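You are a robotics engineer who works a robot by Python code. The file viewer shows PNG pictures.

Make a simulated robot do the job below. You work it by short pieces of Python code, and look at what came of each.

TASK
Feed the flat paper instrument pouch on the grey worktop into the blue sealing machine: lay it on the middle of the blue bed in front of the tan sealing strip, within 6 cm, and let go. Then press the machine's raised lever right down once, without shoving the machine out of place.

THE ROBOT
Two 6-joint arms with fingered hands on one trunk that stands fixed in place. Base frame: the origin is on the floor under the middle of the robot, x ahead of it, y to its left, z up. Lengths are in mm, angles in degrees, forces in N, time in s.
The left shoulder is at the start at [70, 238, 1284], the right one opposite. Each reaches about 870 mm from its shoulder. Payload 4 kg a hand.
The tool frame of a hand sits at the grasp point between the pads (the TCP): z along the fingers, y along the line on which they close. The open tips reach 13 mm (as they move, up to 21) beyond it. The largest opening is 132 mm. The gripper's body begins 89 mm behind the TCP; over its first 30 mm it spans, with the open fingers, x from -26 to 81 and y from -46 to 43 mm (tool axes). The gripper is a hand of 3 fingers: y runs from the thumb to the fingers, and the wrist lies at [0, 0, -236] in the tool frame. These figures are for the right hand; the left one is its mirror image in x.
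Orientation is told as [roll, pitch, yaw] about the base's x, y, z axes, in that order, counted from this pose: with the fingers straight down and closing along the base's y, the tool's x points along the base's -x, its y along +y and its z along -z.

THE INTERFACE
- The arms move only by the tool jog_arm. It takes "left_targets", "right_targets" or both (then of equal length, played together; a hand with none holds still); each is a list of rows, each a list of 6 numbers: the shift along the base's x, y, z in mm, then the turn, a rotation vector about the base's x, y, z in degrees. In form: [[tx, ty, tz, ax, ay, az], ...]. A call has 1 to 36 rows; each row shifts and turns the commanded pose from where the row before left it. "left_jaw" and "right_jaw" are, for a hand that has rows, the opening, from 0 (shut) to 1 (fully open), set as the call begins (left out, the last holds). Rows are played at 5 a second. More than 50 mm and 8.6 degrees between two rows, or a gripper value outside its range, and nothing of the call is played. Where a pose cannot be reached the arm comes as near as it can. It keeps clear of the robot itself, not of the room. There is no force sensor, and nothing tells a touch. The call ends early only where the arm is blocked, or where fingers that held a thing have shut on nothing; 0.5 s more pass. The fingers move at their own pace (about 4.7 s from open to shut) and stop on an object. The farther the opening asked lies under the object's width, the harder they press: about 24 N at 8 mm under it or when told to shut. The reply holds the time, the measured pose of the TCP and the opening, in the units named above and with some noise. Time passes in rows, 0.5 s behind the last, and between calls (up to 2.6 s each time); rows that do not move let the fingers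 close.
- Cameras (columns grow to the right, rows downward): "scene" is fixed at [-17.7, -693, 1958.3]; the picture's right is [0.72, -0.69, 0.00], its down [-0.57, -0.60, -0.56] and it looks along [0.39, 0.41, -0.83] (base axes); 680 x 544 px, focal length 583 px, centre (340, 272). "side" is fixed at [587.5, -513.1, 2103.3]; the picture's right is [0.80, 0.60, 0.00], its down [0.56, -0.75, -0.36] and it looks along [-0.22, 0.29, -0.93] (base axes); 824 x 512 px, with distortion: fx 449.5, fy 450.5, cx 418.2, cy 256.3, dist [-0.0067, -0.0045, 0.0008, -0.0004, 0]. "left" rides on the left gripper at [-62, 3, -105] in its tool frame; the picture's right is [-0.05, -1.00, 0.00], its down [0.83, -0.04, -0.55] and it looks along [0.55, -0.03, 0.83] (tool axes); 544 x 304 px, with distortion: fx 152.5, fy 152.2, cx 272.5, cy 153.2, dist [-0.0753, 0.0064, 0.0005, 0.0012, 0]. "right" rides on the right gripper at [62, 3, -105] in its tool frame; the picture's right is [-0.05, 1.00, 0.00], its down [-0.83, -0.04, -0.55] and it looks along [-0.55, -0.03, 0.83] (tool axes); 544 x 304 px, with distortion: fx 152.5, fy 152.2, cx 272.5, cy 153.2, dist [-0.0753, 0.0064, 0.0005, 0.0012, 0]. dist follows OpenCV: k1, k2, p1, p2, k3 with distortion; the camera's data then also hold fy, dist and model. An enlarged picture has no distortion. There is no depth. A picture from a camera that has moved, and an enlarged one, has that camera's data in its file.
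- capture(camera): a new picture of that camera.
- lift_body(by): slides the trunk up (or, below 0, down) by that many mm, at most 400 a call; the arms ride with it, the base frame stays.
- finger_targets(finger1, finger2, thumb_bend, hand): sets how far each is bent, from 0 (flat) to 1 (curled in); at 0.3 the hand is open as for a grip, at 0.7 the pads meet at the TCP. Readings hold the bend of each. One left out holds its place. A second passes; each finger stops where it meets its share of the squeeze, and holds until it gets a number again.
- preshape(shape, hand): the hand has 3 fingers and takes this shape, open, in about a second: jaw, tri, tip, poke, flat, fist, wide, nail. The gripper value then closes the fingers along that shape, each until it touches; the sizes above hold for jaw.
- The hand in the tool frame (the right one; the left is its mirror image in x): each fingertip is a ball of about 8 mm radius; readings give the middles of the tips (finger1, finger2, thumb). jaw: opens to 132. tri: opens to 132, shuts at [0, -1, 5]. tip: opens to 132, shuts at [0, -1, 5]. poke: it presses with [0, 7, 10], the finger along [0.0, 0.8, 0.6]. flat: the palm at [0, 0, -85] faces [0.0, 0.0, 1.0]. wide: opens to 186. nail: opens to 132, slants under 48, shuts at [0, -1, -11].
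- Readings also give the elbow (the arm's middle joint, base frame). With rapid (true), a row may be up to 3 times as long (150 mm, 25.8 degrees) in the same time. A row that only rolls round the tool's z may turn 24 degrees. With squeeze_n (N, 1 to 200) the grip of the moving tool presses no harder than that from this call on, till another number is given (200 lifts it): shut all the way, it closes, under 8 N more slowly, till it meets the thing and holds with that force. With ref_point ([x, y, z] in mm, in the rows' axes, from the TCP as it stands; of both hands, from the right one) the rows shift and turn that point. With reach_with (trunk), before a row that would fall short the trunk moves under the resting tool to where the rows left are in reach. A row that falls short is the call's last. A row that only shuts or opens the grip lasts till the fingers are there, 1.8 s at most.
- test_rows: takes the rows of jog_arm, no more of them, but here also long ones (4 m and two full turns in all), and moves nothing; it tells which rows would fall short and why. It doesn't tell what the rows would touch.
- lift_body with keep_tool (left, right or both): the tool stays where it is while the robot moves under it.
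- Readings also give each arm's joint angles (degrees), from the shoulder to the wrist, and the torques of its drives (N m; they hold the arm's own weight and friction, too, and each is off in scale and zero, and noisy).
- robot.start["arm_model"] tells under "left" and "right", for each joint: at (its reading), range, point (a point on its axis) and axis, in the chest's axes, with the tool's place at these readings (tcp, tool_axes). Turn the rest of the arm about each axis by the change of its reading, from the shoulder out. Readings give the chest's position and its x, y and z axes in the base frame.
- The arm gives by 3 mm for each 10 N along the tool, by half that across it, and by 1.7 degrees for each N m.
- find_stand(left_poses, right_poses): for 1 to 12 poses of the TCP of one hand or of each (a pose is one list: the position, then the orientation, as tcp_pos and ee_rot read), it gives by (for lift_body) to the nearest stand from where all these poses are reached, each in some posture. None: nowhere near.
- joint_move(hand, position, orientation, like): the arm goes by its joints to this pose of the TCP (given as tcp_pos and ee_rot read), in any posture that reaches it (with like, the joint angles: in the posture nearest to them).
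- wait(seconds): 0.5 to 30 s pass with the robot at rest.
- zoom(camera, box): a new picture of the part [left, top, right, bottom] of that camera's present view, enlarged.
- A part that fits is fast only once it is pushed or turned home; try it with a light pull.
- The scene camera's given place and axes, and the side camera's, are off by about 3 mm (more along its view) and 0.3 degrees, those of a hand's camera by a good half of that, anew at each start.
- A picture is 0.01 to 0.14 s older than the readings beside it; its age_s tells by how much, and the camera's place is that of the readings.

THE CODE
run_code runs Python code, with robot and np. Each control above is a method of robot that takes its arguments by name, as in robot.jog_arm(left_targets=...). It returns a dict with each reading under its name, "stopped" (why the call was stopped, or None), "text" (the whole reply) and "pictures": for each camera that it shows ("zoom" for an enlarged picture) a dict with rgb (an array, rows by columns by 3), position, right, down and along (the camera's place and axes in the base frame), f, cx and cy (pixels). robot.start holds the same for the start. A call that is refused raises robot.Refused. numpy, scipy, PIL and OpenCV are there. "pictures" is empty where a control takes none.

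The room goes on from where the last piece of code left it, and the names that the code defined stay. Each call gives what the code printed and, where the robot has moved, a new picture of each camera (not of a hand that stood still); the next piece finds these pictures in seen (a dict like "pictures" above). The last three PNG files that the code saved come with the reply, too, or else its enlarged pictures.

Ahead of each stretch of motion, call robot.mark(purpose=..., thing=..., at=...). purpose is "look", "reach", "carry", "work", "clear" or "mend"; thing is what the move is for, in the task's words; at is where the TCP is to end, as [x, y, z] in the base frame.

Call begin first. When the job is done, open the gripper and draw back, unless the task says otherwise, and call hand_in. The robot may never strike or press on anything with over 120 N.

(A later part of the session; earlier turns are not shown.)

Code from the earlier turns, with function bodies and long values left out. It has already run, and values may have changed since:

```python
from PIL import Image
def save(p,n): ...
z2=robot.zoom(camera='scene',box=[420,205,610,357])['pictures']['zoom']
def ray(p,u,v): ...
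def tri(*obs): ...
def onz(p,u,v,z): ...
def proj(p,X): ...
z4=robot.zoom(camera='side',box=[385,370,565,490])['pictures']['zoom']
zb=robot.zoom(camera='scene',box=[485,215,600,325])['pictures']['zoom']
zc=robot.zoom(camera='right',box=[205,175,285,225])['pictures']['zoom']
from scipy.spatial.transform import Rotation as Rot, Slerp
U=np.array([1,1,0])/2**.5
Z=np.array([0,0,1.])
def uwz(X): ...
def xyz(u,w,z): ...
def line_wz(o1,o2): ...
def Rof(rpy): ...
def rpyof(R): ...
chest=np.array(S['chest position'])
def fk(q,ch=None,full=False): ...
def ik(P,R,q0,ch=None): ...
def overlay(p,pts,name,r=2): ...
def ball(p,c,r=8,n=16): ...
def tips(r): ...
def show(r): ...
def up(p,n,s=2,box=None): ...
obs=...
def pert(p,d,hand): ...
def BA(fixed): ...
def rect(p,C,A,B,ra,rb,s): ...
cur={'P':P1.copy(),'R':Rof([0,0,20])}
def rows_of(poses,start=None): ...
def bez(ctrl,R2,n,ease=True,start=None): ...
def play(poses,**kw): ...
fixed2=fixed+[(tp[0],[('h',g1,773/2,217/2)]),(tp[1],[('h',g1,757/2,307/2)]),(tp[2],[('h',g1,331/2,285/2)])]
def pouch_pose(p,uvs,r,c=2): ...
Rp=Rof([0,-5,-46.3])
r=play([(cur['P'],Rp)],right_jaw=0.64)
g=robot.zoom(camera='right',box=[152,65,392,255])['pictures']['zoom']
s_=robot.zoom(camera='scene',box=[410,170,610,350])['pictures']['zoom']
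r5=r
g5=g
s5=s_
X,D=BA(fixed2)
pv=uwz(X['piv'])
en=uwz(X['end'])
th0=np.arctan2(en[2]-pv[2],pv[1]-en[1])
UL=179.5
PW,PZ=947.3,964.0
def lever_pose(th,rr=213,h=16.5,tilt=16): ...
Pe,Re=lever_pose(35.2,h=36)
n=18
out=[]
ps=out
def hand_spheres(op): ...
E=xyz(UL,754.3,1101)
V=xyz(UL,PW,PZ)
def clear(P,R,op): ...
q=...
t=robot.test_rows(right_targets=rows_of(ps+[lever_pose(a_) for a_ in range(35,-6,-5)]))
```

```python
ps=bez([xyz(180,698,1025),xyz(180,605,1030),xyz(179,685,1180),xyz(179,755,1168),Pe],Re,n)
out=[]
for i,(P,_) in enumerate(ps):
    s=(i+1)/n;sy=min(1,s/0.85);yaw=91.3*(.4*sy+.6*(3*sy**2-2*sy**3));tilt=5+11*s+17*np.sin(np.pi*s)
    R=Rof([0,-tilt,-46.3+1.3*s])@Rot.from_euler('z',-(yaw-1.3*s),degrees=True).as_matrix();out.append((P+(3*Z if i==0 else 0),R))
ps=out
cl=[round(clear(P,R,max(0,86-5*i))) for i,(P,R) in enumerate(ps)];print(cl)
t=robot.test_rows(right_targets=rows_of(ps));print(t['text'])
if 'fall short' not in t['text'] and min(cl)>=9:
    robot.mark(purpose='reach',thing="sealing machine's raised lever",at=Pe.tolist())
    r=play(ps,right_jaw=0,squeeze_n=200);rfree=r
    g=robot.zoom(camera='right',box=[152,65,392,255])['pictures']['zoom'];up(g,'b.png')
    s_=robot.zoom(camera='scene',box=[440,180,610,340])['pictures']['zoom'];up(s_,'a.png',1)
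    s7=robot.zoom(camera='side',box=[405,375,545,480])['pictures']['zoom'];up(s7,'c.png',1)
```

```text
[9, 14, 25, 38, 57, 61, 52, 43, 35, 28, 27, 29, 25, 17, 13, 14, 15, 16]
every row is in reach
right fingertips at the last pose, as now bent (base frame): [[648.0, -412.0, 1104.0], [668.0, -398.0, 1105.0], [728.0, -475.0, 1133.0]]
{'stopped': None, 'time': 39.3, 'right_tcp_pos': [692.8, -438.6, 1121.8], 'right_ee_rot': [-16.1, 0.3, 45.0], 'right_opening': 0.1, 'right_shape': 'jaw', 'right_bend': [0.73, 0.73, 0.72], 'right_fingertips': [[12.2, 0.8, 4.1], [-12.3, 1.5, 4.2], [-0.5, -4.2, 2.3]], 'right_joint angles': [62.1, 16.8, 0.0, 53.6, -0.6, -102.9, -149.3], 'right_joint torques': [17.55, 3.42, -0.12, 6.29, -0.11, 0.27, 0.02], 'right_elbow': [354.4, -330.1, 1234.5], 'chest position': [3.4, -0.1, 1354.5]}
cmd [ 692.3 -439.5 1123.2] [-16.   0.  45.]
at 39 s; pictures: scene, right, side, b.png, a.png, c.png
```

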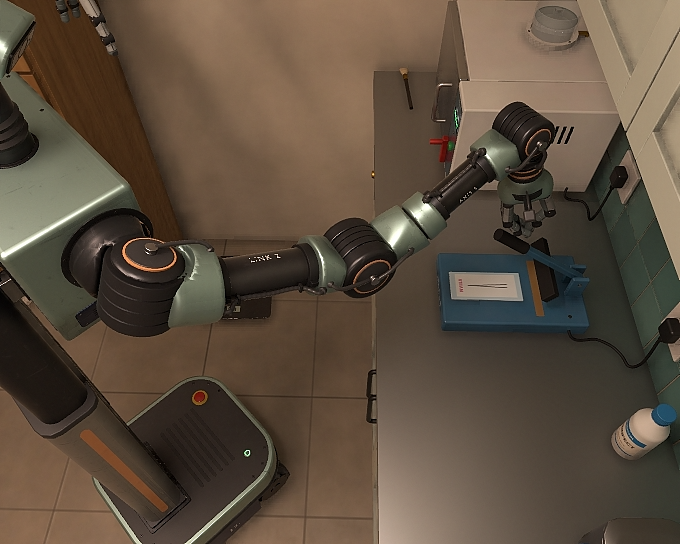

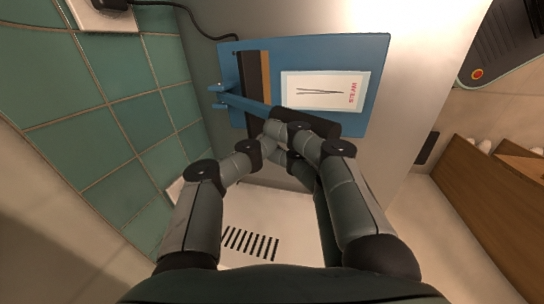

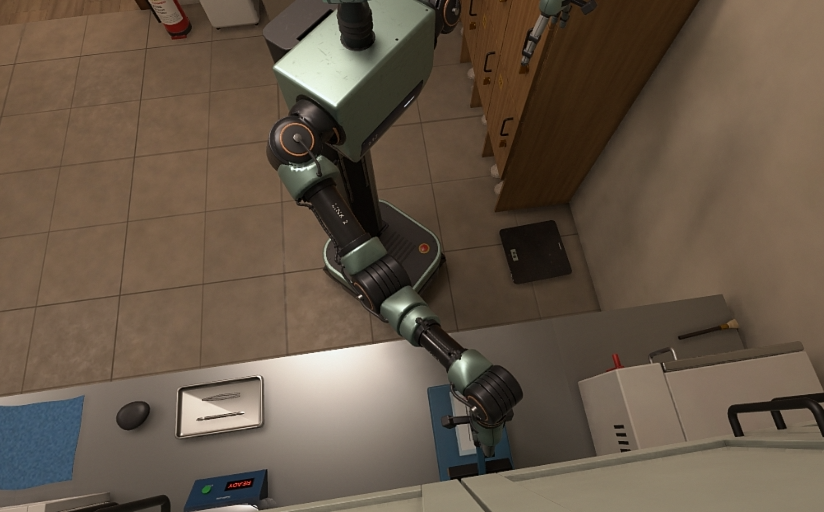

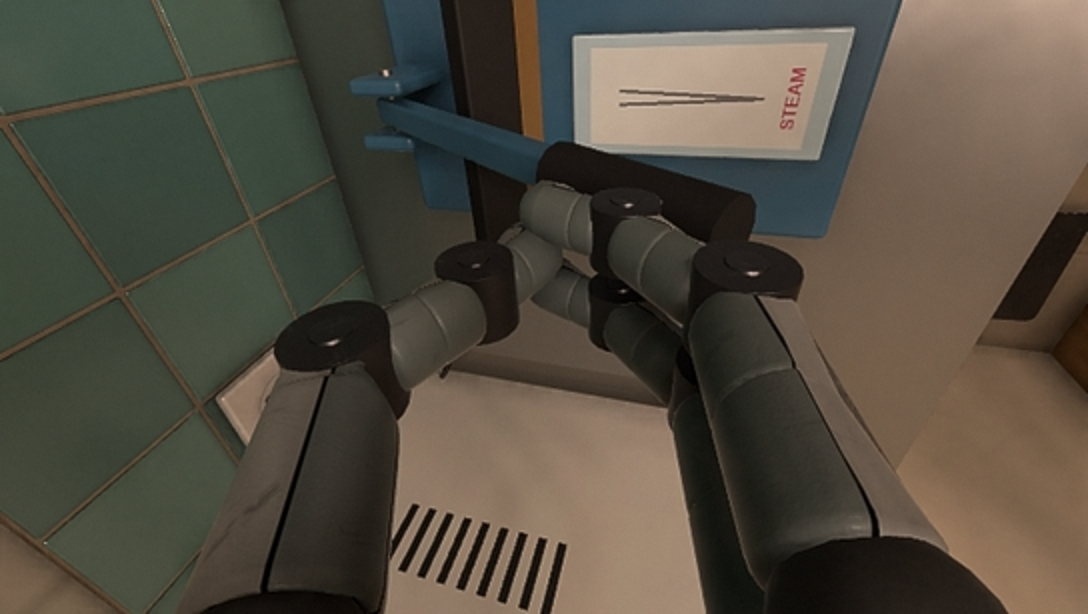

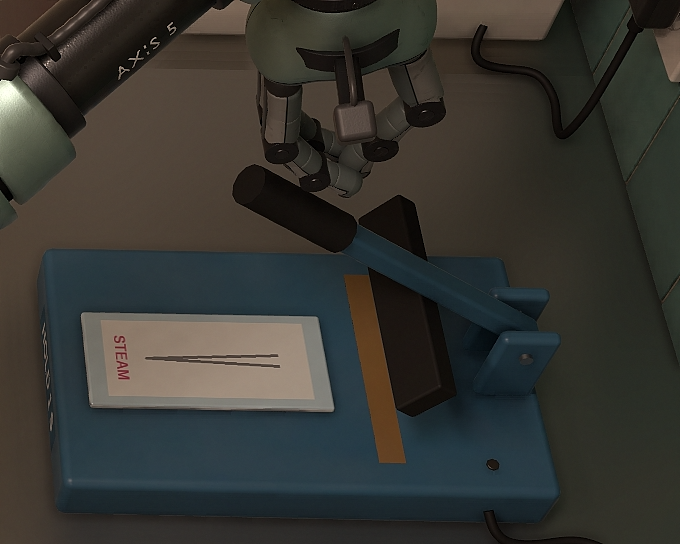

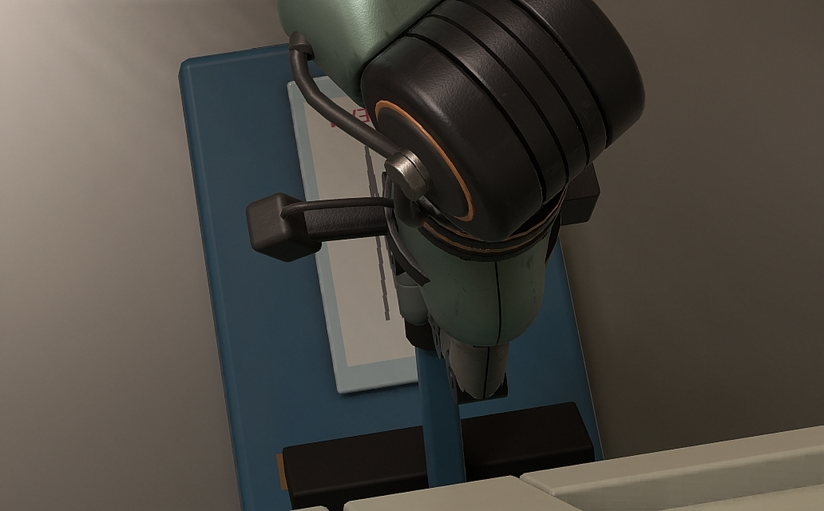

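```python
ds=[]
for uv in [(570,145),(735,190)]:
    o,d=ray(pert(g,D[2],1),uv[0]/2,uv[1]/2);nn=np.cross(d,E-V);nn/=np.linalg.norm(nn);ds.append(abs((o-V)@nn))
print(ds)
if all(abs(x-12)<3 for x in ds):
    robot.mark(purpose='work',thing="sealing machine's raised lever",at=lever_pose(-1)[0].tolist())
    ps=[lever_pose(35.2,h=28),lever_pose(35.2,h=20)]+[lever_pose(a_) for a_ in (34,31.5,28.5,25,21.5,18,14.5,11.5,9)]
    r=play(ps)
    g=robot.zoom(camera='right',box=[110,40,392,220])['pictures']['zoom'];up(g,'b.png')
    s_=robot.zoom(camera='scene',box=[430,200,600,350])['pictures']['zoom'];up(s_,'a.png',1)
```

```text
[np.float64(10.631975738960632), np.float64(11.770039734319626)]
{'stopped': None, 'time': 41.9, 'right_tcp_pos': [655.1, -400.0, 1021.2], 'right_ee_rot': [-16.1, 0.3, 44.9], 'right_opening': 0.1, 'right_shape': 'jaw', 'right_bend': [0.73, 0.73, 0.71], 'right_fingertips': [[12.2, 0.8, 4.1], [-12.3, 1.5, 4.2], [-0.2, -6.3, 2.6]], 'right_joint angles': [44.0, 14.5, 0.0, 68.9, 0.8, -100.7, -143.7], 'right_joint torques': [13.51, 2.96, -0.02, 4.87, 0.0, -0.1, 0.02], 'right_elbow': [307.1, -321.3, 1153.3], 'chest position': [3.2, 0.2, 1354.5]}
cmd [ 653.7 -401.  1020.6] [-16.   0.  45.]
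at 42 s; pictures: scene, right, side, b.png, a.png
```

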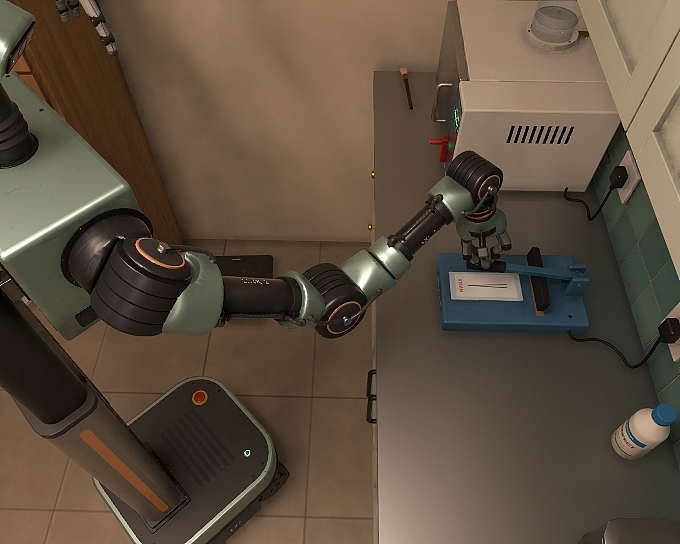

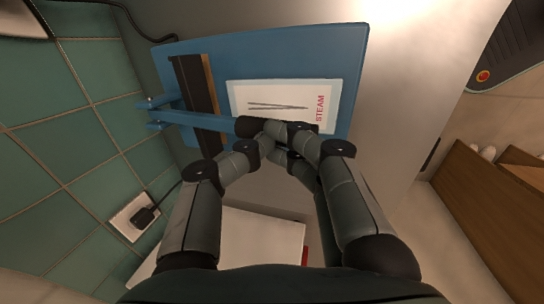

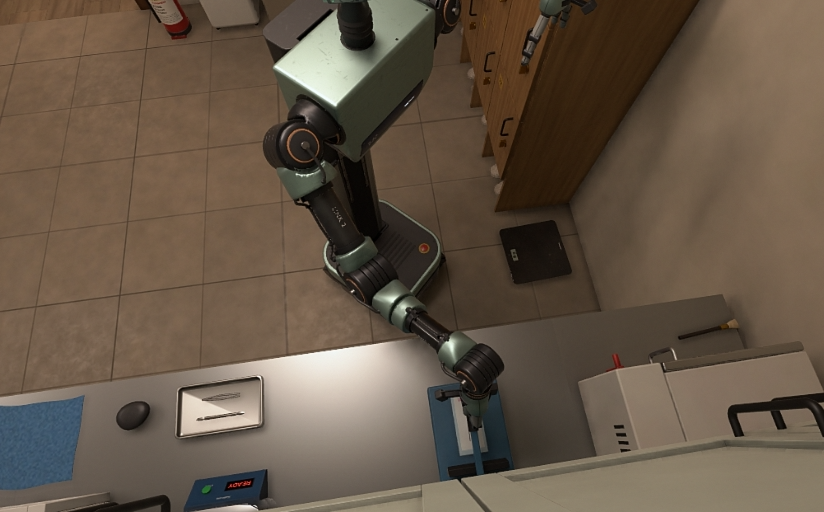

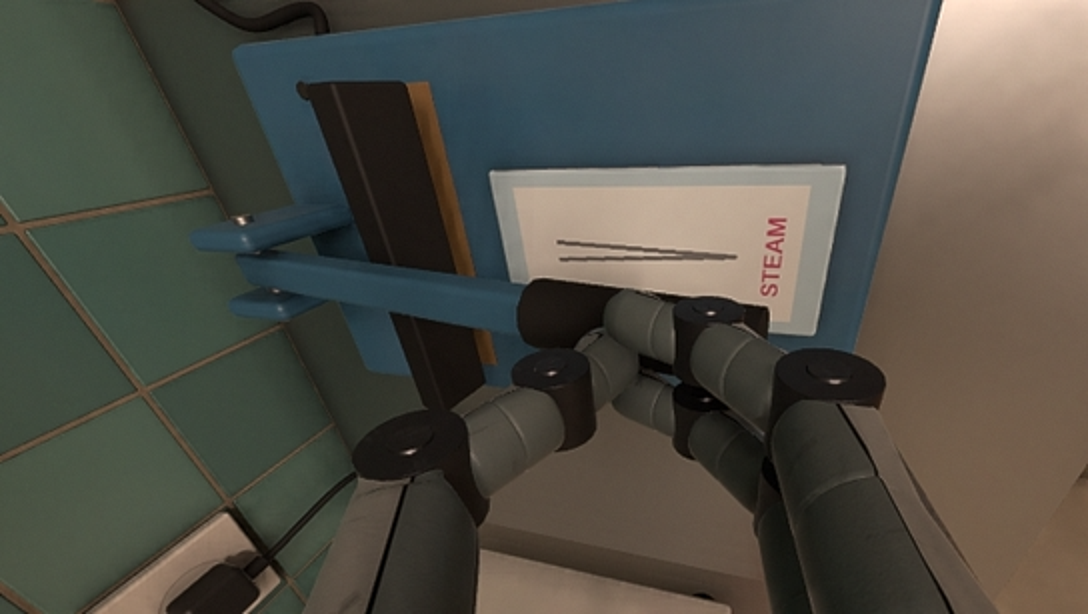

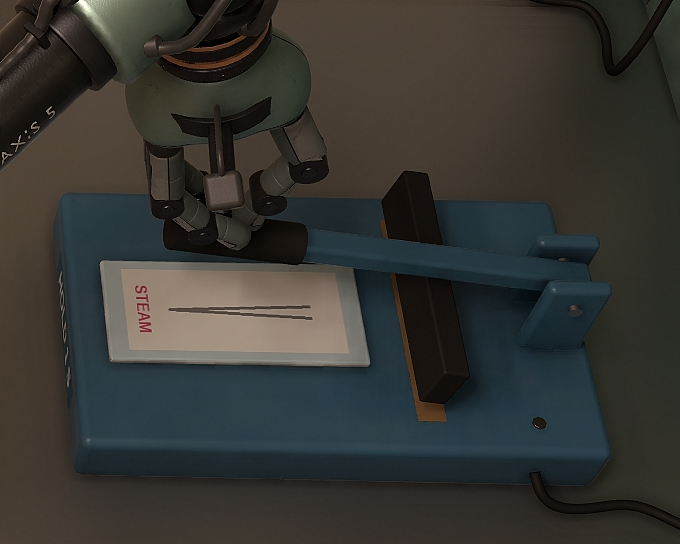

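```python
r=play([lever_pose(a_) for a_ in (7,4.5,2,0,-1.2,-2)])
g=robot.zoom(camera='right',box=[110,40,392,220])['pictures']['zoom'];up(g,'b.png')
s_=robot.zoom(camera='scene',box=[430,200,600,350])['pictures']['zoom'];up(s_,'a.png',1)
```

```text
{'stopped': None, 'time': 43.5, 'right_tcp_pos': [649.3, -396.2, 981.2], 'right_ee_rot': [-16.2, 0.3, 45.2], 'right_opening': 0.1, 'right_shape': 'jaw', 'right_bend': [0.74, 0.74, 0.73], 'right_fingertips': [[11.9, -1.0, 3.2], [-12.8, -0.8, 3.5], [0.2, -3.1, 1.1]], 'right_joint angles': [40.5, 13.7, 0.0, 67.5, 0.5, -95.8, -142.8], 'right_joint torques': [12.24, 2.11, -0.15, 4.45, 0.22, -0.22, 0.0], 'right_elbow': [295.9, -314.3, 1139.7], 'chest position': [2.8, 0.6, 1354.3]}
cmd [ 649.7 -397.   980.1] [-16.   0.  45.]
at 43 s; pictures: scene, right, side, b.png, a.png
```

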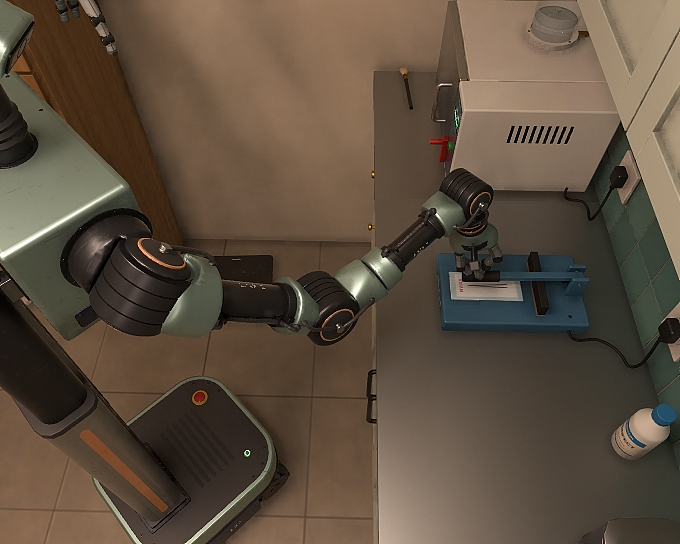

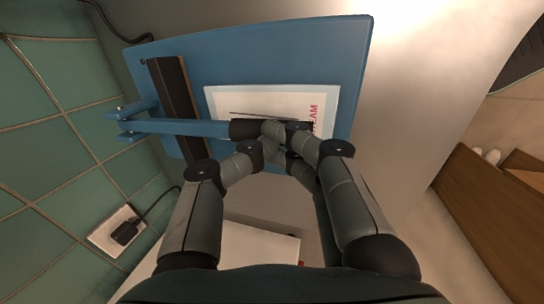

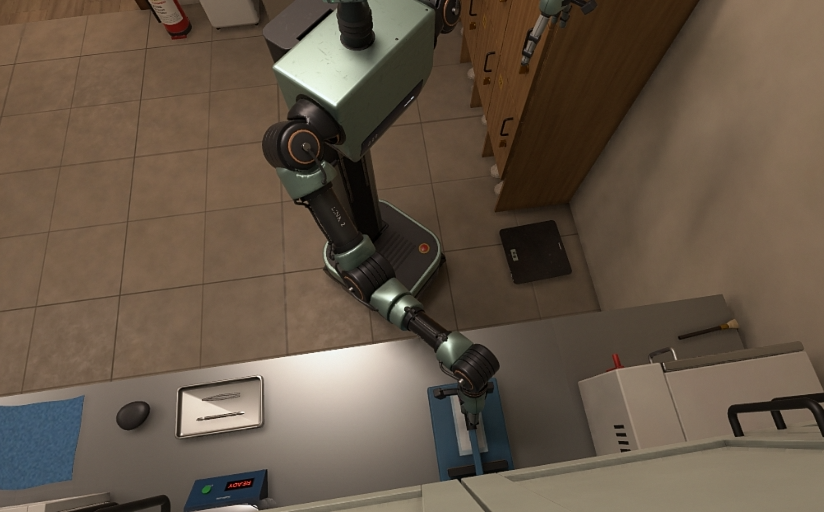

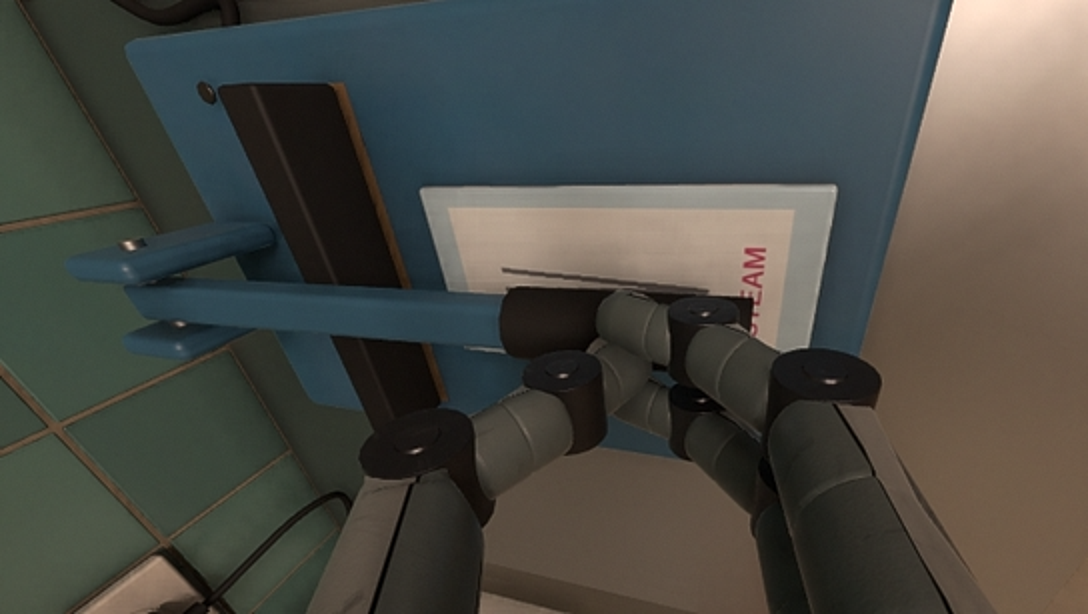

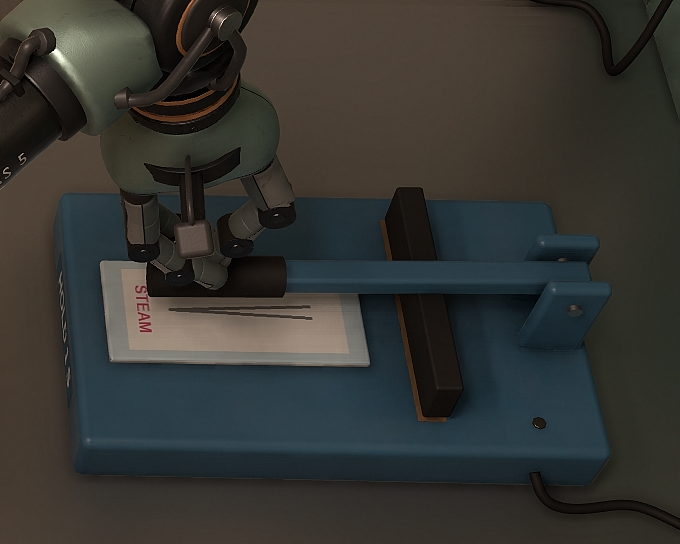

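```python
r=play([lever_pose(a_) for a_ in (-3,-4)])
g=robot.zoom(camera='right',box=[110,40,392,220])['pictures']['zoom'];up(g,'b.png')
s_=robot.zoom(camera='scene',box=[430,200,600,350])['pictures']['zoom'];up(s_,'a.png',1)
```

```text
{'stopped': None, 'time': 44.4, 'right_tcp_pos': [650.1, -396.9, 975.8], 'right_ee_rot': [-16.3, 0.2, 45.2], 'right_opening': 0.1, 'right_shape': 'jaw', 'right_bend': [0.74, 0.74, 0.72], 'right_fingertips': [[11.9, -1.0, 3.2], [-12.8, -0.8, 3.5], [0.1, -3.3, 0.5]], 'right_joint angles': [40.4, 13.6, 0.0, 66.7, 0.3, -94.7, -142.7], 'right_joint torques': [10.8, 1.87, 0.01, 3.47, 0.45, -0.56, -0.06], 'right_elbow': [291.4, -312.4, 1135.8], 'chest position': [2.3, 0.5, 1354.4]}
cmd [ 649.6 -396.9  972.6] [-16.   0.  45.]
at 44 s; pictures: scene, right, side, b.png, a.png
```

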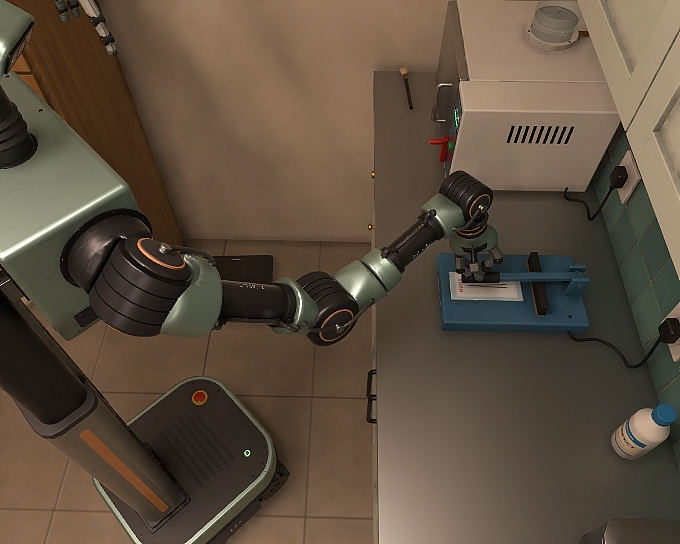

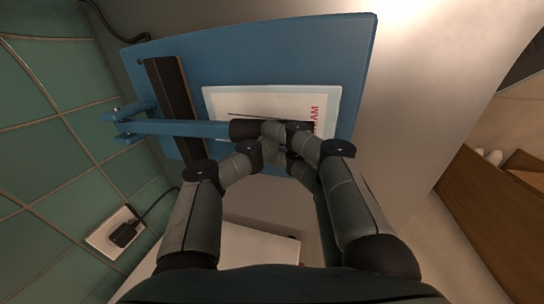

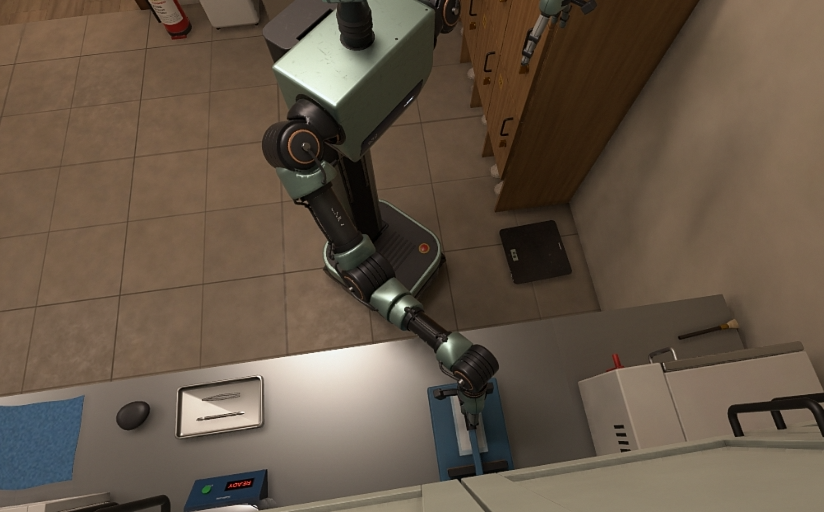

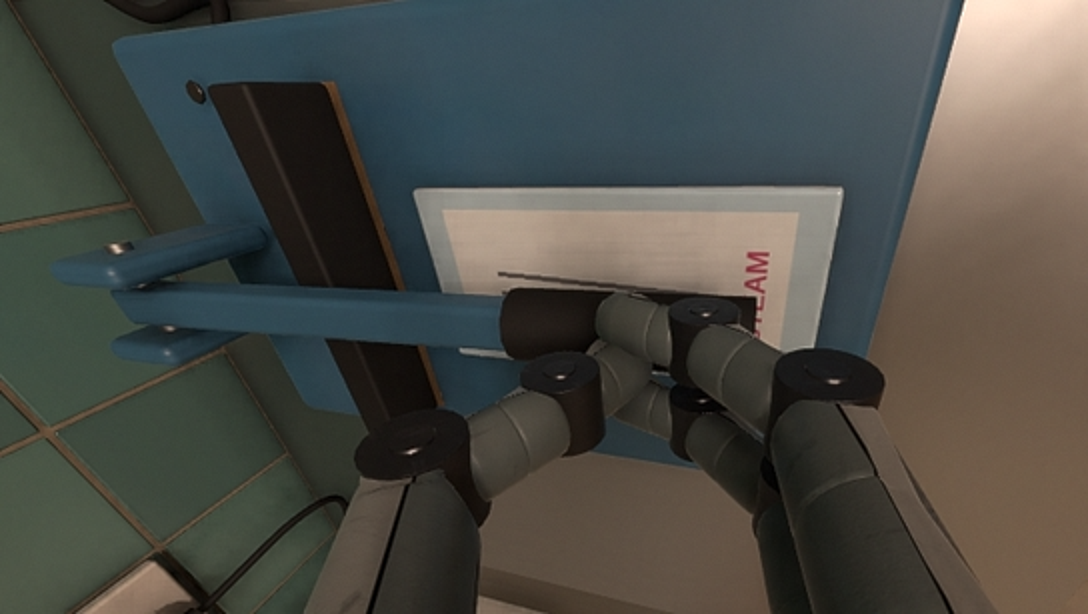

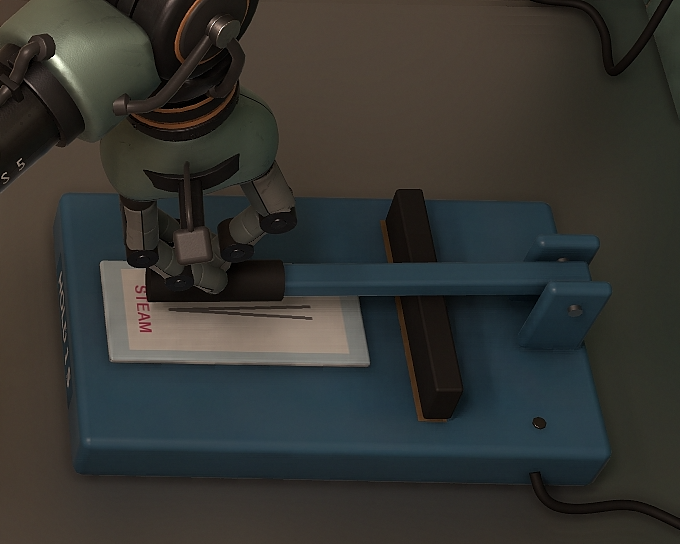

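```python
r=play([lever_pose(a_) for a_ in (-4.8,-5.5)])
r=robot.wait(seconds=1.0);show(r)
g=robot.zoom(camera='right',box=[110,40,392,220])['pictures']['zoom'];up(g,'b.png')
s_=robot.zoom(camera='scene',box=[430,200,600,350])['pictures']['zoom'];up(s_,'a.png',1)
```

```text
{'stopped': None, 'time': 45.3, 'right_tcp_pos': [649.9, -396.7, 975.7], 'right_ee_rot': [-17.0, 0.1, 44.9], 'right_opening': 0.1, 'right_shape': 'jaw', 'right_bend': [0.74, 0.74, 0.72], 'right_fingertips': [[12.7, 0.8, 3.3], [-12.1, -0.1, 2.5], [0.1, -3.3, 0.5]], 'right_joint angles': [40.3, 13.6, 0.0, 66.5, 0.1, -94.1, -142.6], 'right_joint torques': [7.28, -0.01, -0.07, 0.19, 1.09, -0.84, -0.08], 'right_elbow': [296.1, -311.9, 1135.1], 'chest position': [0.1, 2.2, 1354.1]}
cmd [ 649.6 -396.9  967. ] [-16.   0.  45.]
{'stopped': None, 'time': 46.3, 'right_tcp_pos': [651.3, -398.4, 974.2], 'right_ee_rot': [-16.8, 0.2, 44.9], 'right_opening': 4.1, 'right_shape': 'jaw', 'right_bend': [0.74, 0.74, 0.69], 'right_fingertips': [[12.1, -0.8, 0.8], [-11.8, -1.2, 0.1], [-0.1, -3.6, -2.1]], 'right_joint angles': [40.3, 13.6, 0.0, 66.3, 0.2, -93.9, -142.6], 'right_joint torques': [8.14, 0.32, -0.05, 1.24, 0.99, -0.93, -0.08], 'right_elbow': [296.1, -311.9, 1135.1], 'chest position': [1.2, 0.9, 1352.8]}
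at 46 s; pictures: scene, right, side, b.png, a.png
```

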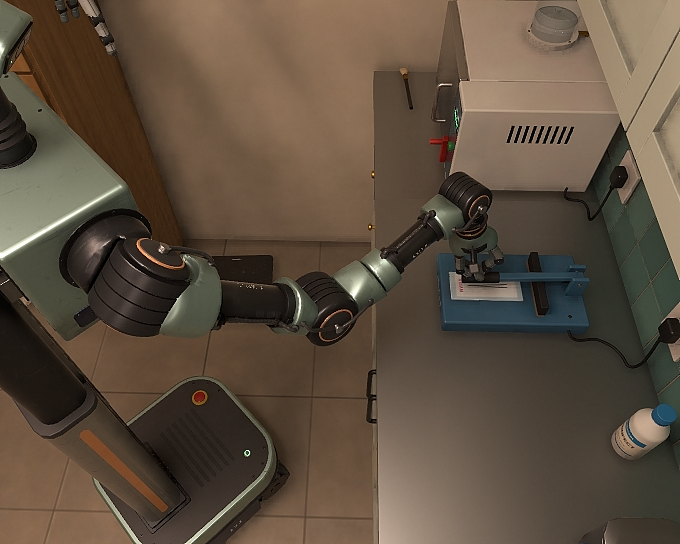

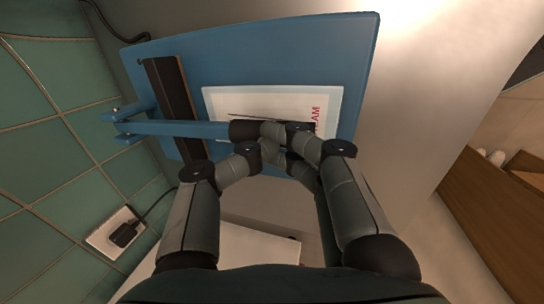

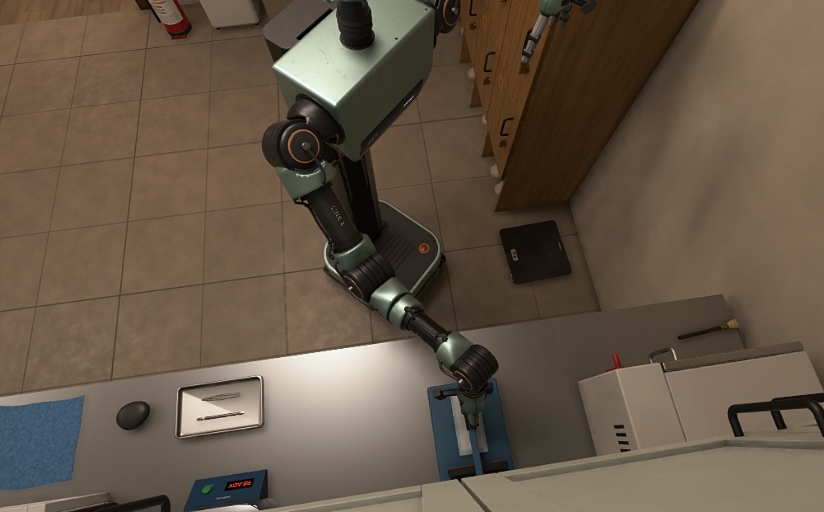

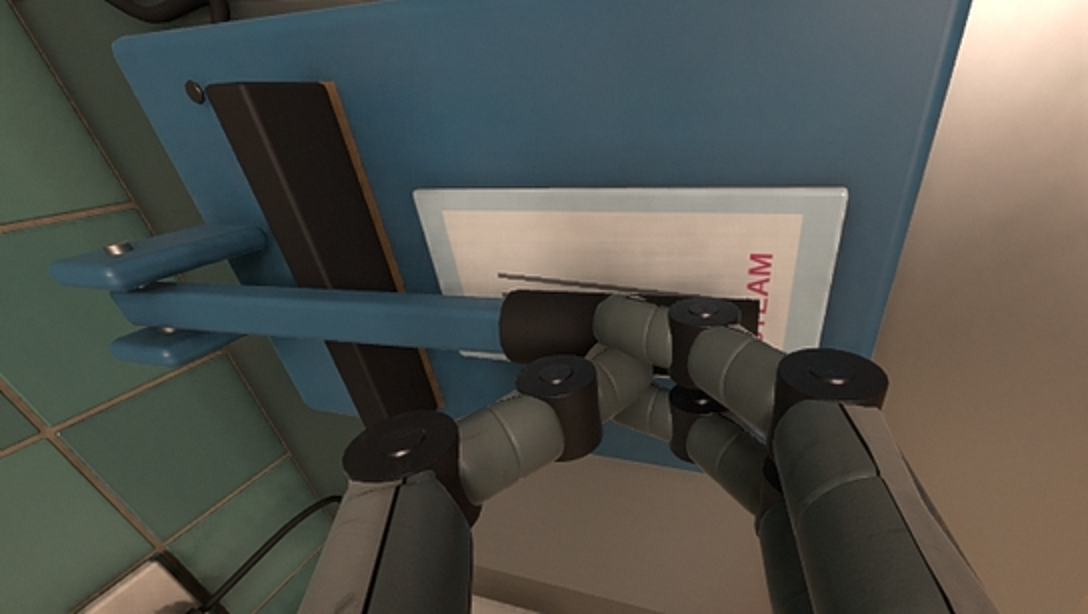

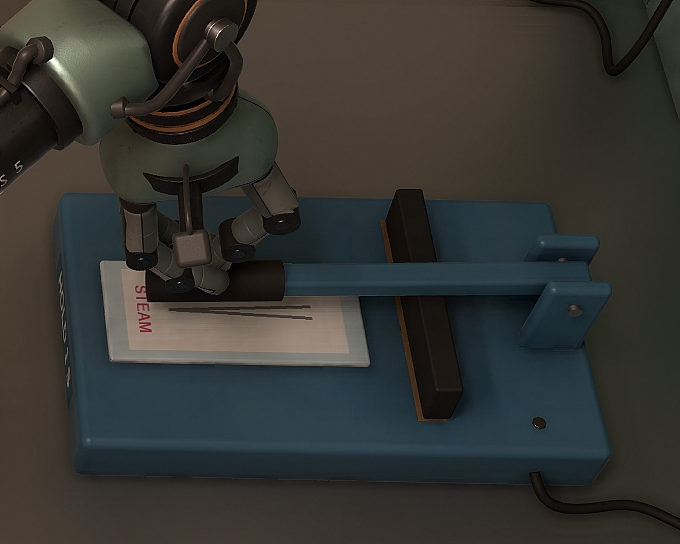

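```python
l0=robot.zoom(camera='scene',box=[510,270,600,342])['pictures']['zoom'];up(l0,'c.png',1)
ps=[lever_pose(a_) for a_ in (-2,2,7,13,19,25,30,33.5)]+[lever_pose(35.2,h=22),lever_pose(35.2,rr=216,h=34),lever_pose(35.2,rr=221,h=44)]
robot.mark(purpose='clear',thing="sealing machine's raised lever",at=ps[-1][0].tolist())
r=play(ps)
s_=robot.zoom(camera='scene',box=[430,200,600,350])['pictures']['zoom'];up(s_,'a.png',1)
```

```text
{'stopped': None, 'time': 49.0, 'right_tcp_pos': [690.7, -438.1, 1134.2], 'right_ee_rot': [-16.0, 0.3, 44.9], 'right_opening': 0.0, 'right_shape': 'jaw', 'right_bend': [0.72, 0.72, 0.7], 'right_fingertips': [[11.8, 2.6, 5.2], [-12.3, 2.7, 5.3], [0.5, -6.1, 4.2]], 'right_joint angles': [62.9, 16.8, 0.0, 54.4, -0.8, -104.5, -149.5], 'right_joint torques': [17.91, 2.56, -0.35, 5.41, -0.2, 0.33, -0.03], 'right_elbow': [357.2, -332.2, 1241.8], 'chest position': [2.6, -0.4, 1353.2]}
cmd [ 690.9 -438.2 1134.4] [-16.   0.  45.]
at 49 s; pictures: scene, right, side, c.png, a.png
```

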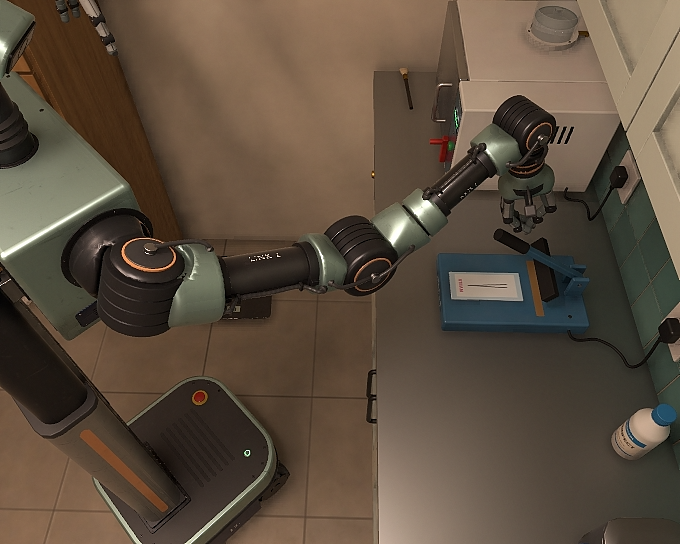

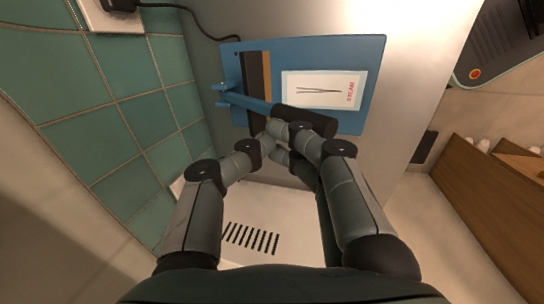

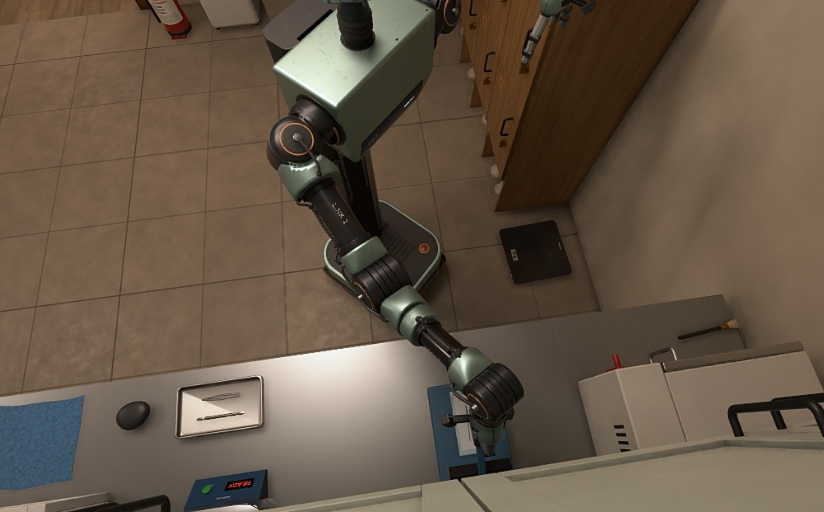

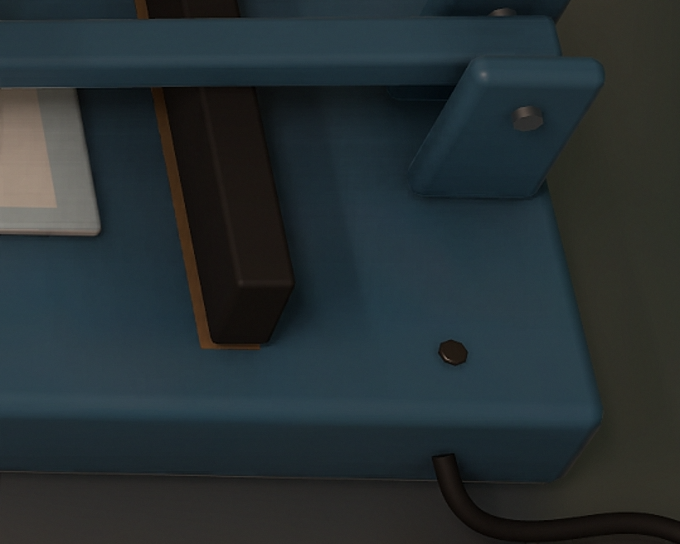

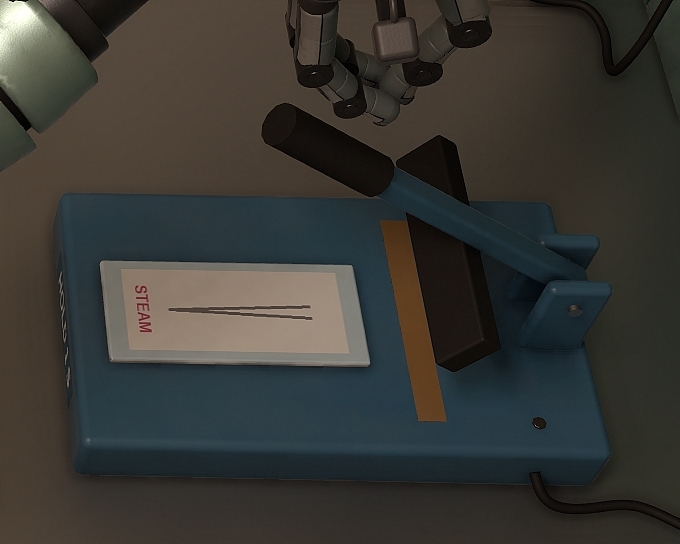

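```python
Pf=xyz(90,630,1150)
ps=bez([xyz(179,790,1185),xyz(160,700,1185),Pf],Rof([-42,0,45]),16)
cl=[round(clear(P,R,min(132,7*(i+1)))) for i,(P,R) in enumerate(ps)];print(cl)
q=np.array(r['right_joint angles']);js=[]
for P,R in ps:
    q,e=ik(P,R,q,chest+[0,0,70]);js.append((round(q[5]),uwz(P+R@[0,0,-236])[1:].round().tolist()))
print(js)
t=robot.test_rows(right_targets=rows_of(ps));print(t['text'])
if 'fall short' not in t['text'] and min(cl)>=15:
    robot.mark(purpose='clear',thing='sealing machine',at=Pf.tolist())
    r=play(ps+[ps[-1]],right_jaw=1)
    s_=robot.zoom(camera='scene',box=[420,205,610,357])['pictures']['zoom']
    Image.fromarray(np.hstack([z2['rgb'],s_['rgb']]).astype(np.uint8)).save('a.png')
```

```text
[25, 26, 26, 27, 29, 33, 40, 49, 62, 77, 85, 94, 103, 112, 120, 125]
[(-104, [729.0, 1365.0]), (-105, [723.0, 1369.0]), (-106, [714.0, 1374.0]), (-108, [701.0, 1378.0]), (-109, [686.0, 1381.0]), (-111, [667.0, 1383.0]), (-113, [646.0, 1383.0]), (-114, [623.0, 1381.0]), (-115, [599.0, 1376.0]), (-115, [574.0, 1370.0]), (-115, [551.0, 1363.0]), (-115, [529.0, 1354.0]), (-115, [509.0, 1346.0]), (-115, [493.0, 1337.0]), (-115, [481.0, 1330.0]), (-115, [472.0, 1325.0])]
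right hand would fall short: row 9, 10, 11, 13 (row 9: joint 5 at its end (1 is at the shoulder); short by 8.0 mm and 1.0 degrees; the last pose is in reach with the trunk moved by 50.0 mm; with reach_with the robot looks for a place from which the rows are in reach)
right fingertips at the last pose, as now bent (base frame): [[501.0, -390.0, 1144.0], [518.0, -373.0, 1144.0], [514.0, -386.0, 1151.0]]
at 49 s; pictures: scene, side
```

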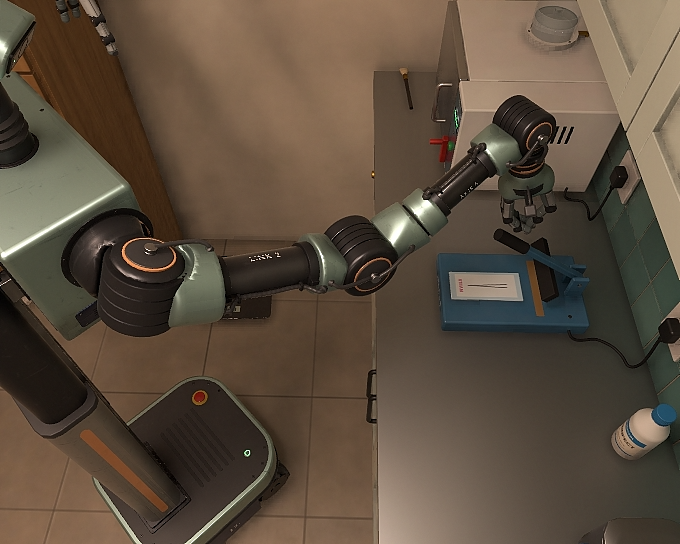

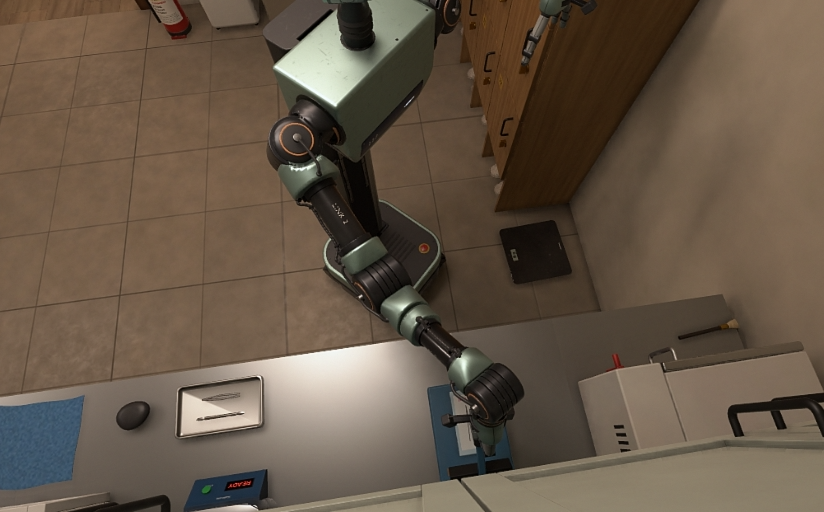

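```python
Pf=xyz(110,620,1130)
ps=bez([xyz(179,790,1195),xyz(165,690,1195),Pf],Rof([-58,0,45]),16)
cl=[round(clear(P,R,min(132,7*(i+1)))) for i,(P,R) in enumerate(ps)];print(cl)
t=robot.test_rows(right_targets=rows_of(ps));print(t['text'])
if 'fall short' not in t['text'] and min(cl)>=15:
    robot.mark(purpose='clear',thing='sealing machine',at=Pf.tolist())
    r=play(ps+[ps[-1]],right_jaw=1)
    s_=robot.zoom(camera='scene',box=[420,205,610,357])['pictures']['zoom']
    Image.fromarray(np.hstack([z2['rgb'],s_['rgb']]).astype(np.uint8)).save('a.png')
```

```text
[26, 27, 28, 30, 33, 37, 43, 51, 62, 75, 90, 97, 105, 112, 119, 123]
every row is in reach
right fingertips at the last pose, as now bent (base frame): [[509.0, -370.0, 1125.0], [526.0, -353.0, 1125.0], [521.0, -365.0, 1133.0]]
{'stopped': None, 'time': 53.0, 'right_tcp_pos': [516.8, -357.6, 1130.2], 'right_ee_rot': [-57.7, 0.0, 45.2], 'right_opening': 131.9, 'right_shape': 'jaw', 'right_bend': [0.3, 0.3, 0.29], 'right_fingertips': [[12.1, 74.0, 4.8], [-11.5, 74.3, 5.3], [0.1, -74.9, 4.0]], 'right_joint angles': [7.3, -8.2, 0.0, 131.1, -42.7, -86.4, -156.0], 'right_joint torques': [8.21, -0.59, 0.01, 4.74, -0.29, 0.65, -0.06], 'right_elbow': [141.1, -193.7, 1044.9], 'chest position': [2.5, 1.1, 1354.8]}
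cmd [ 516.2 -360.6 1130. ] [-58.   0.  45.]
at 53 s; pictures: scene, right, side, a.png
```

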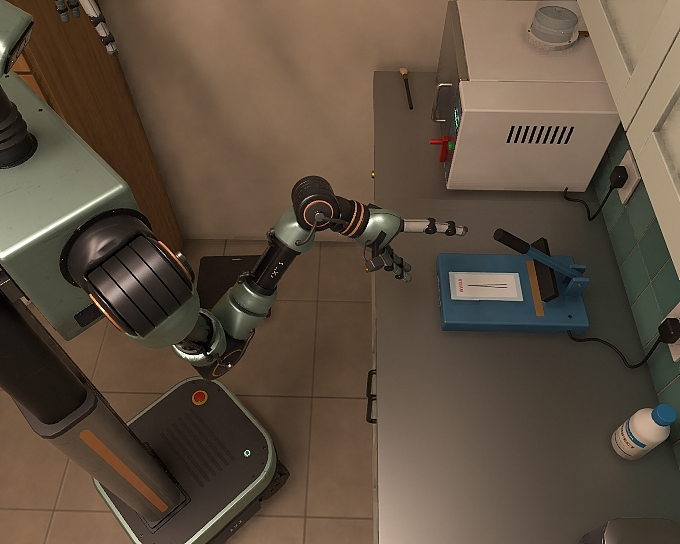

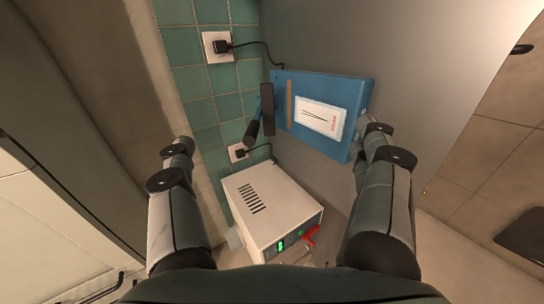

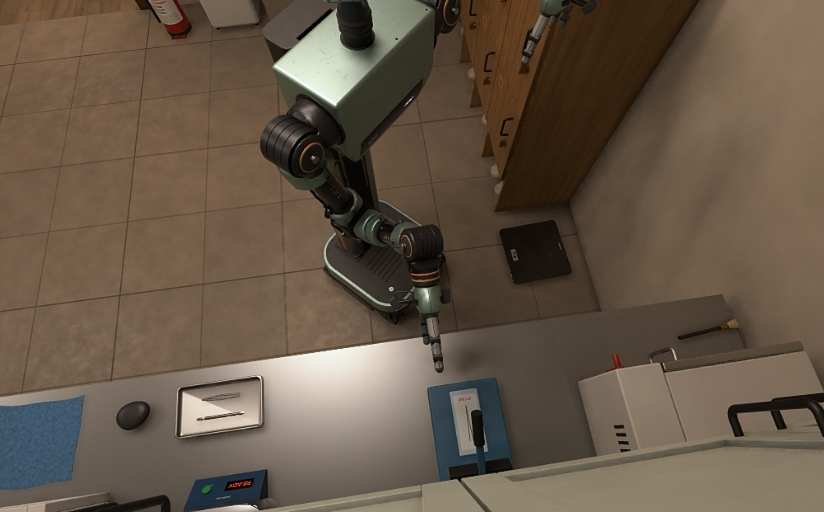

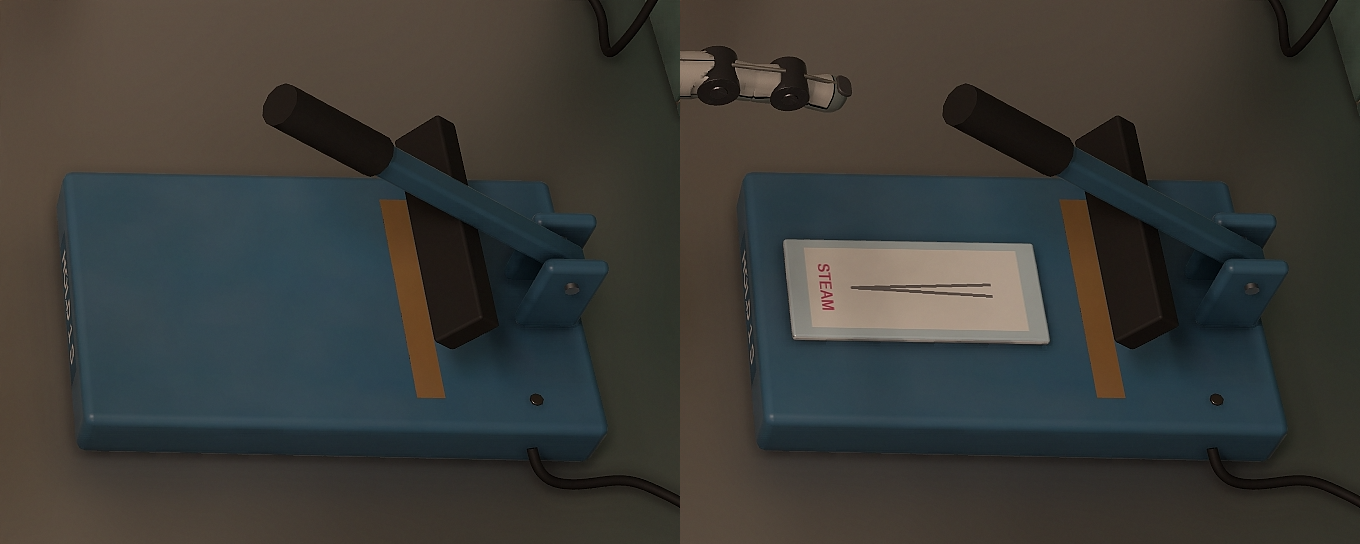

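Request:
hand_in()

```text
Handed in.
```

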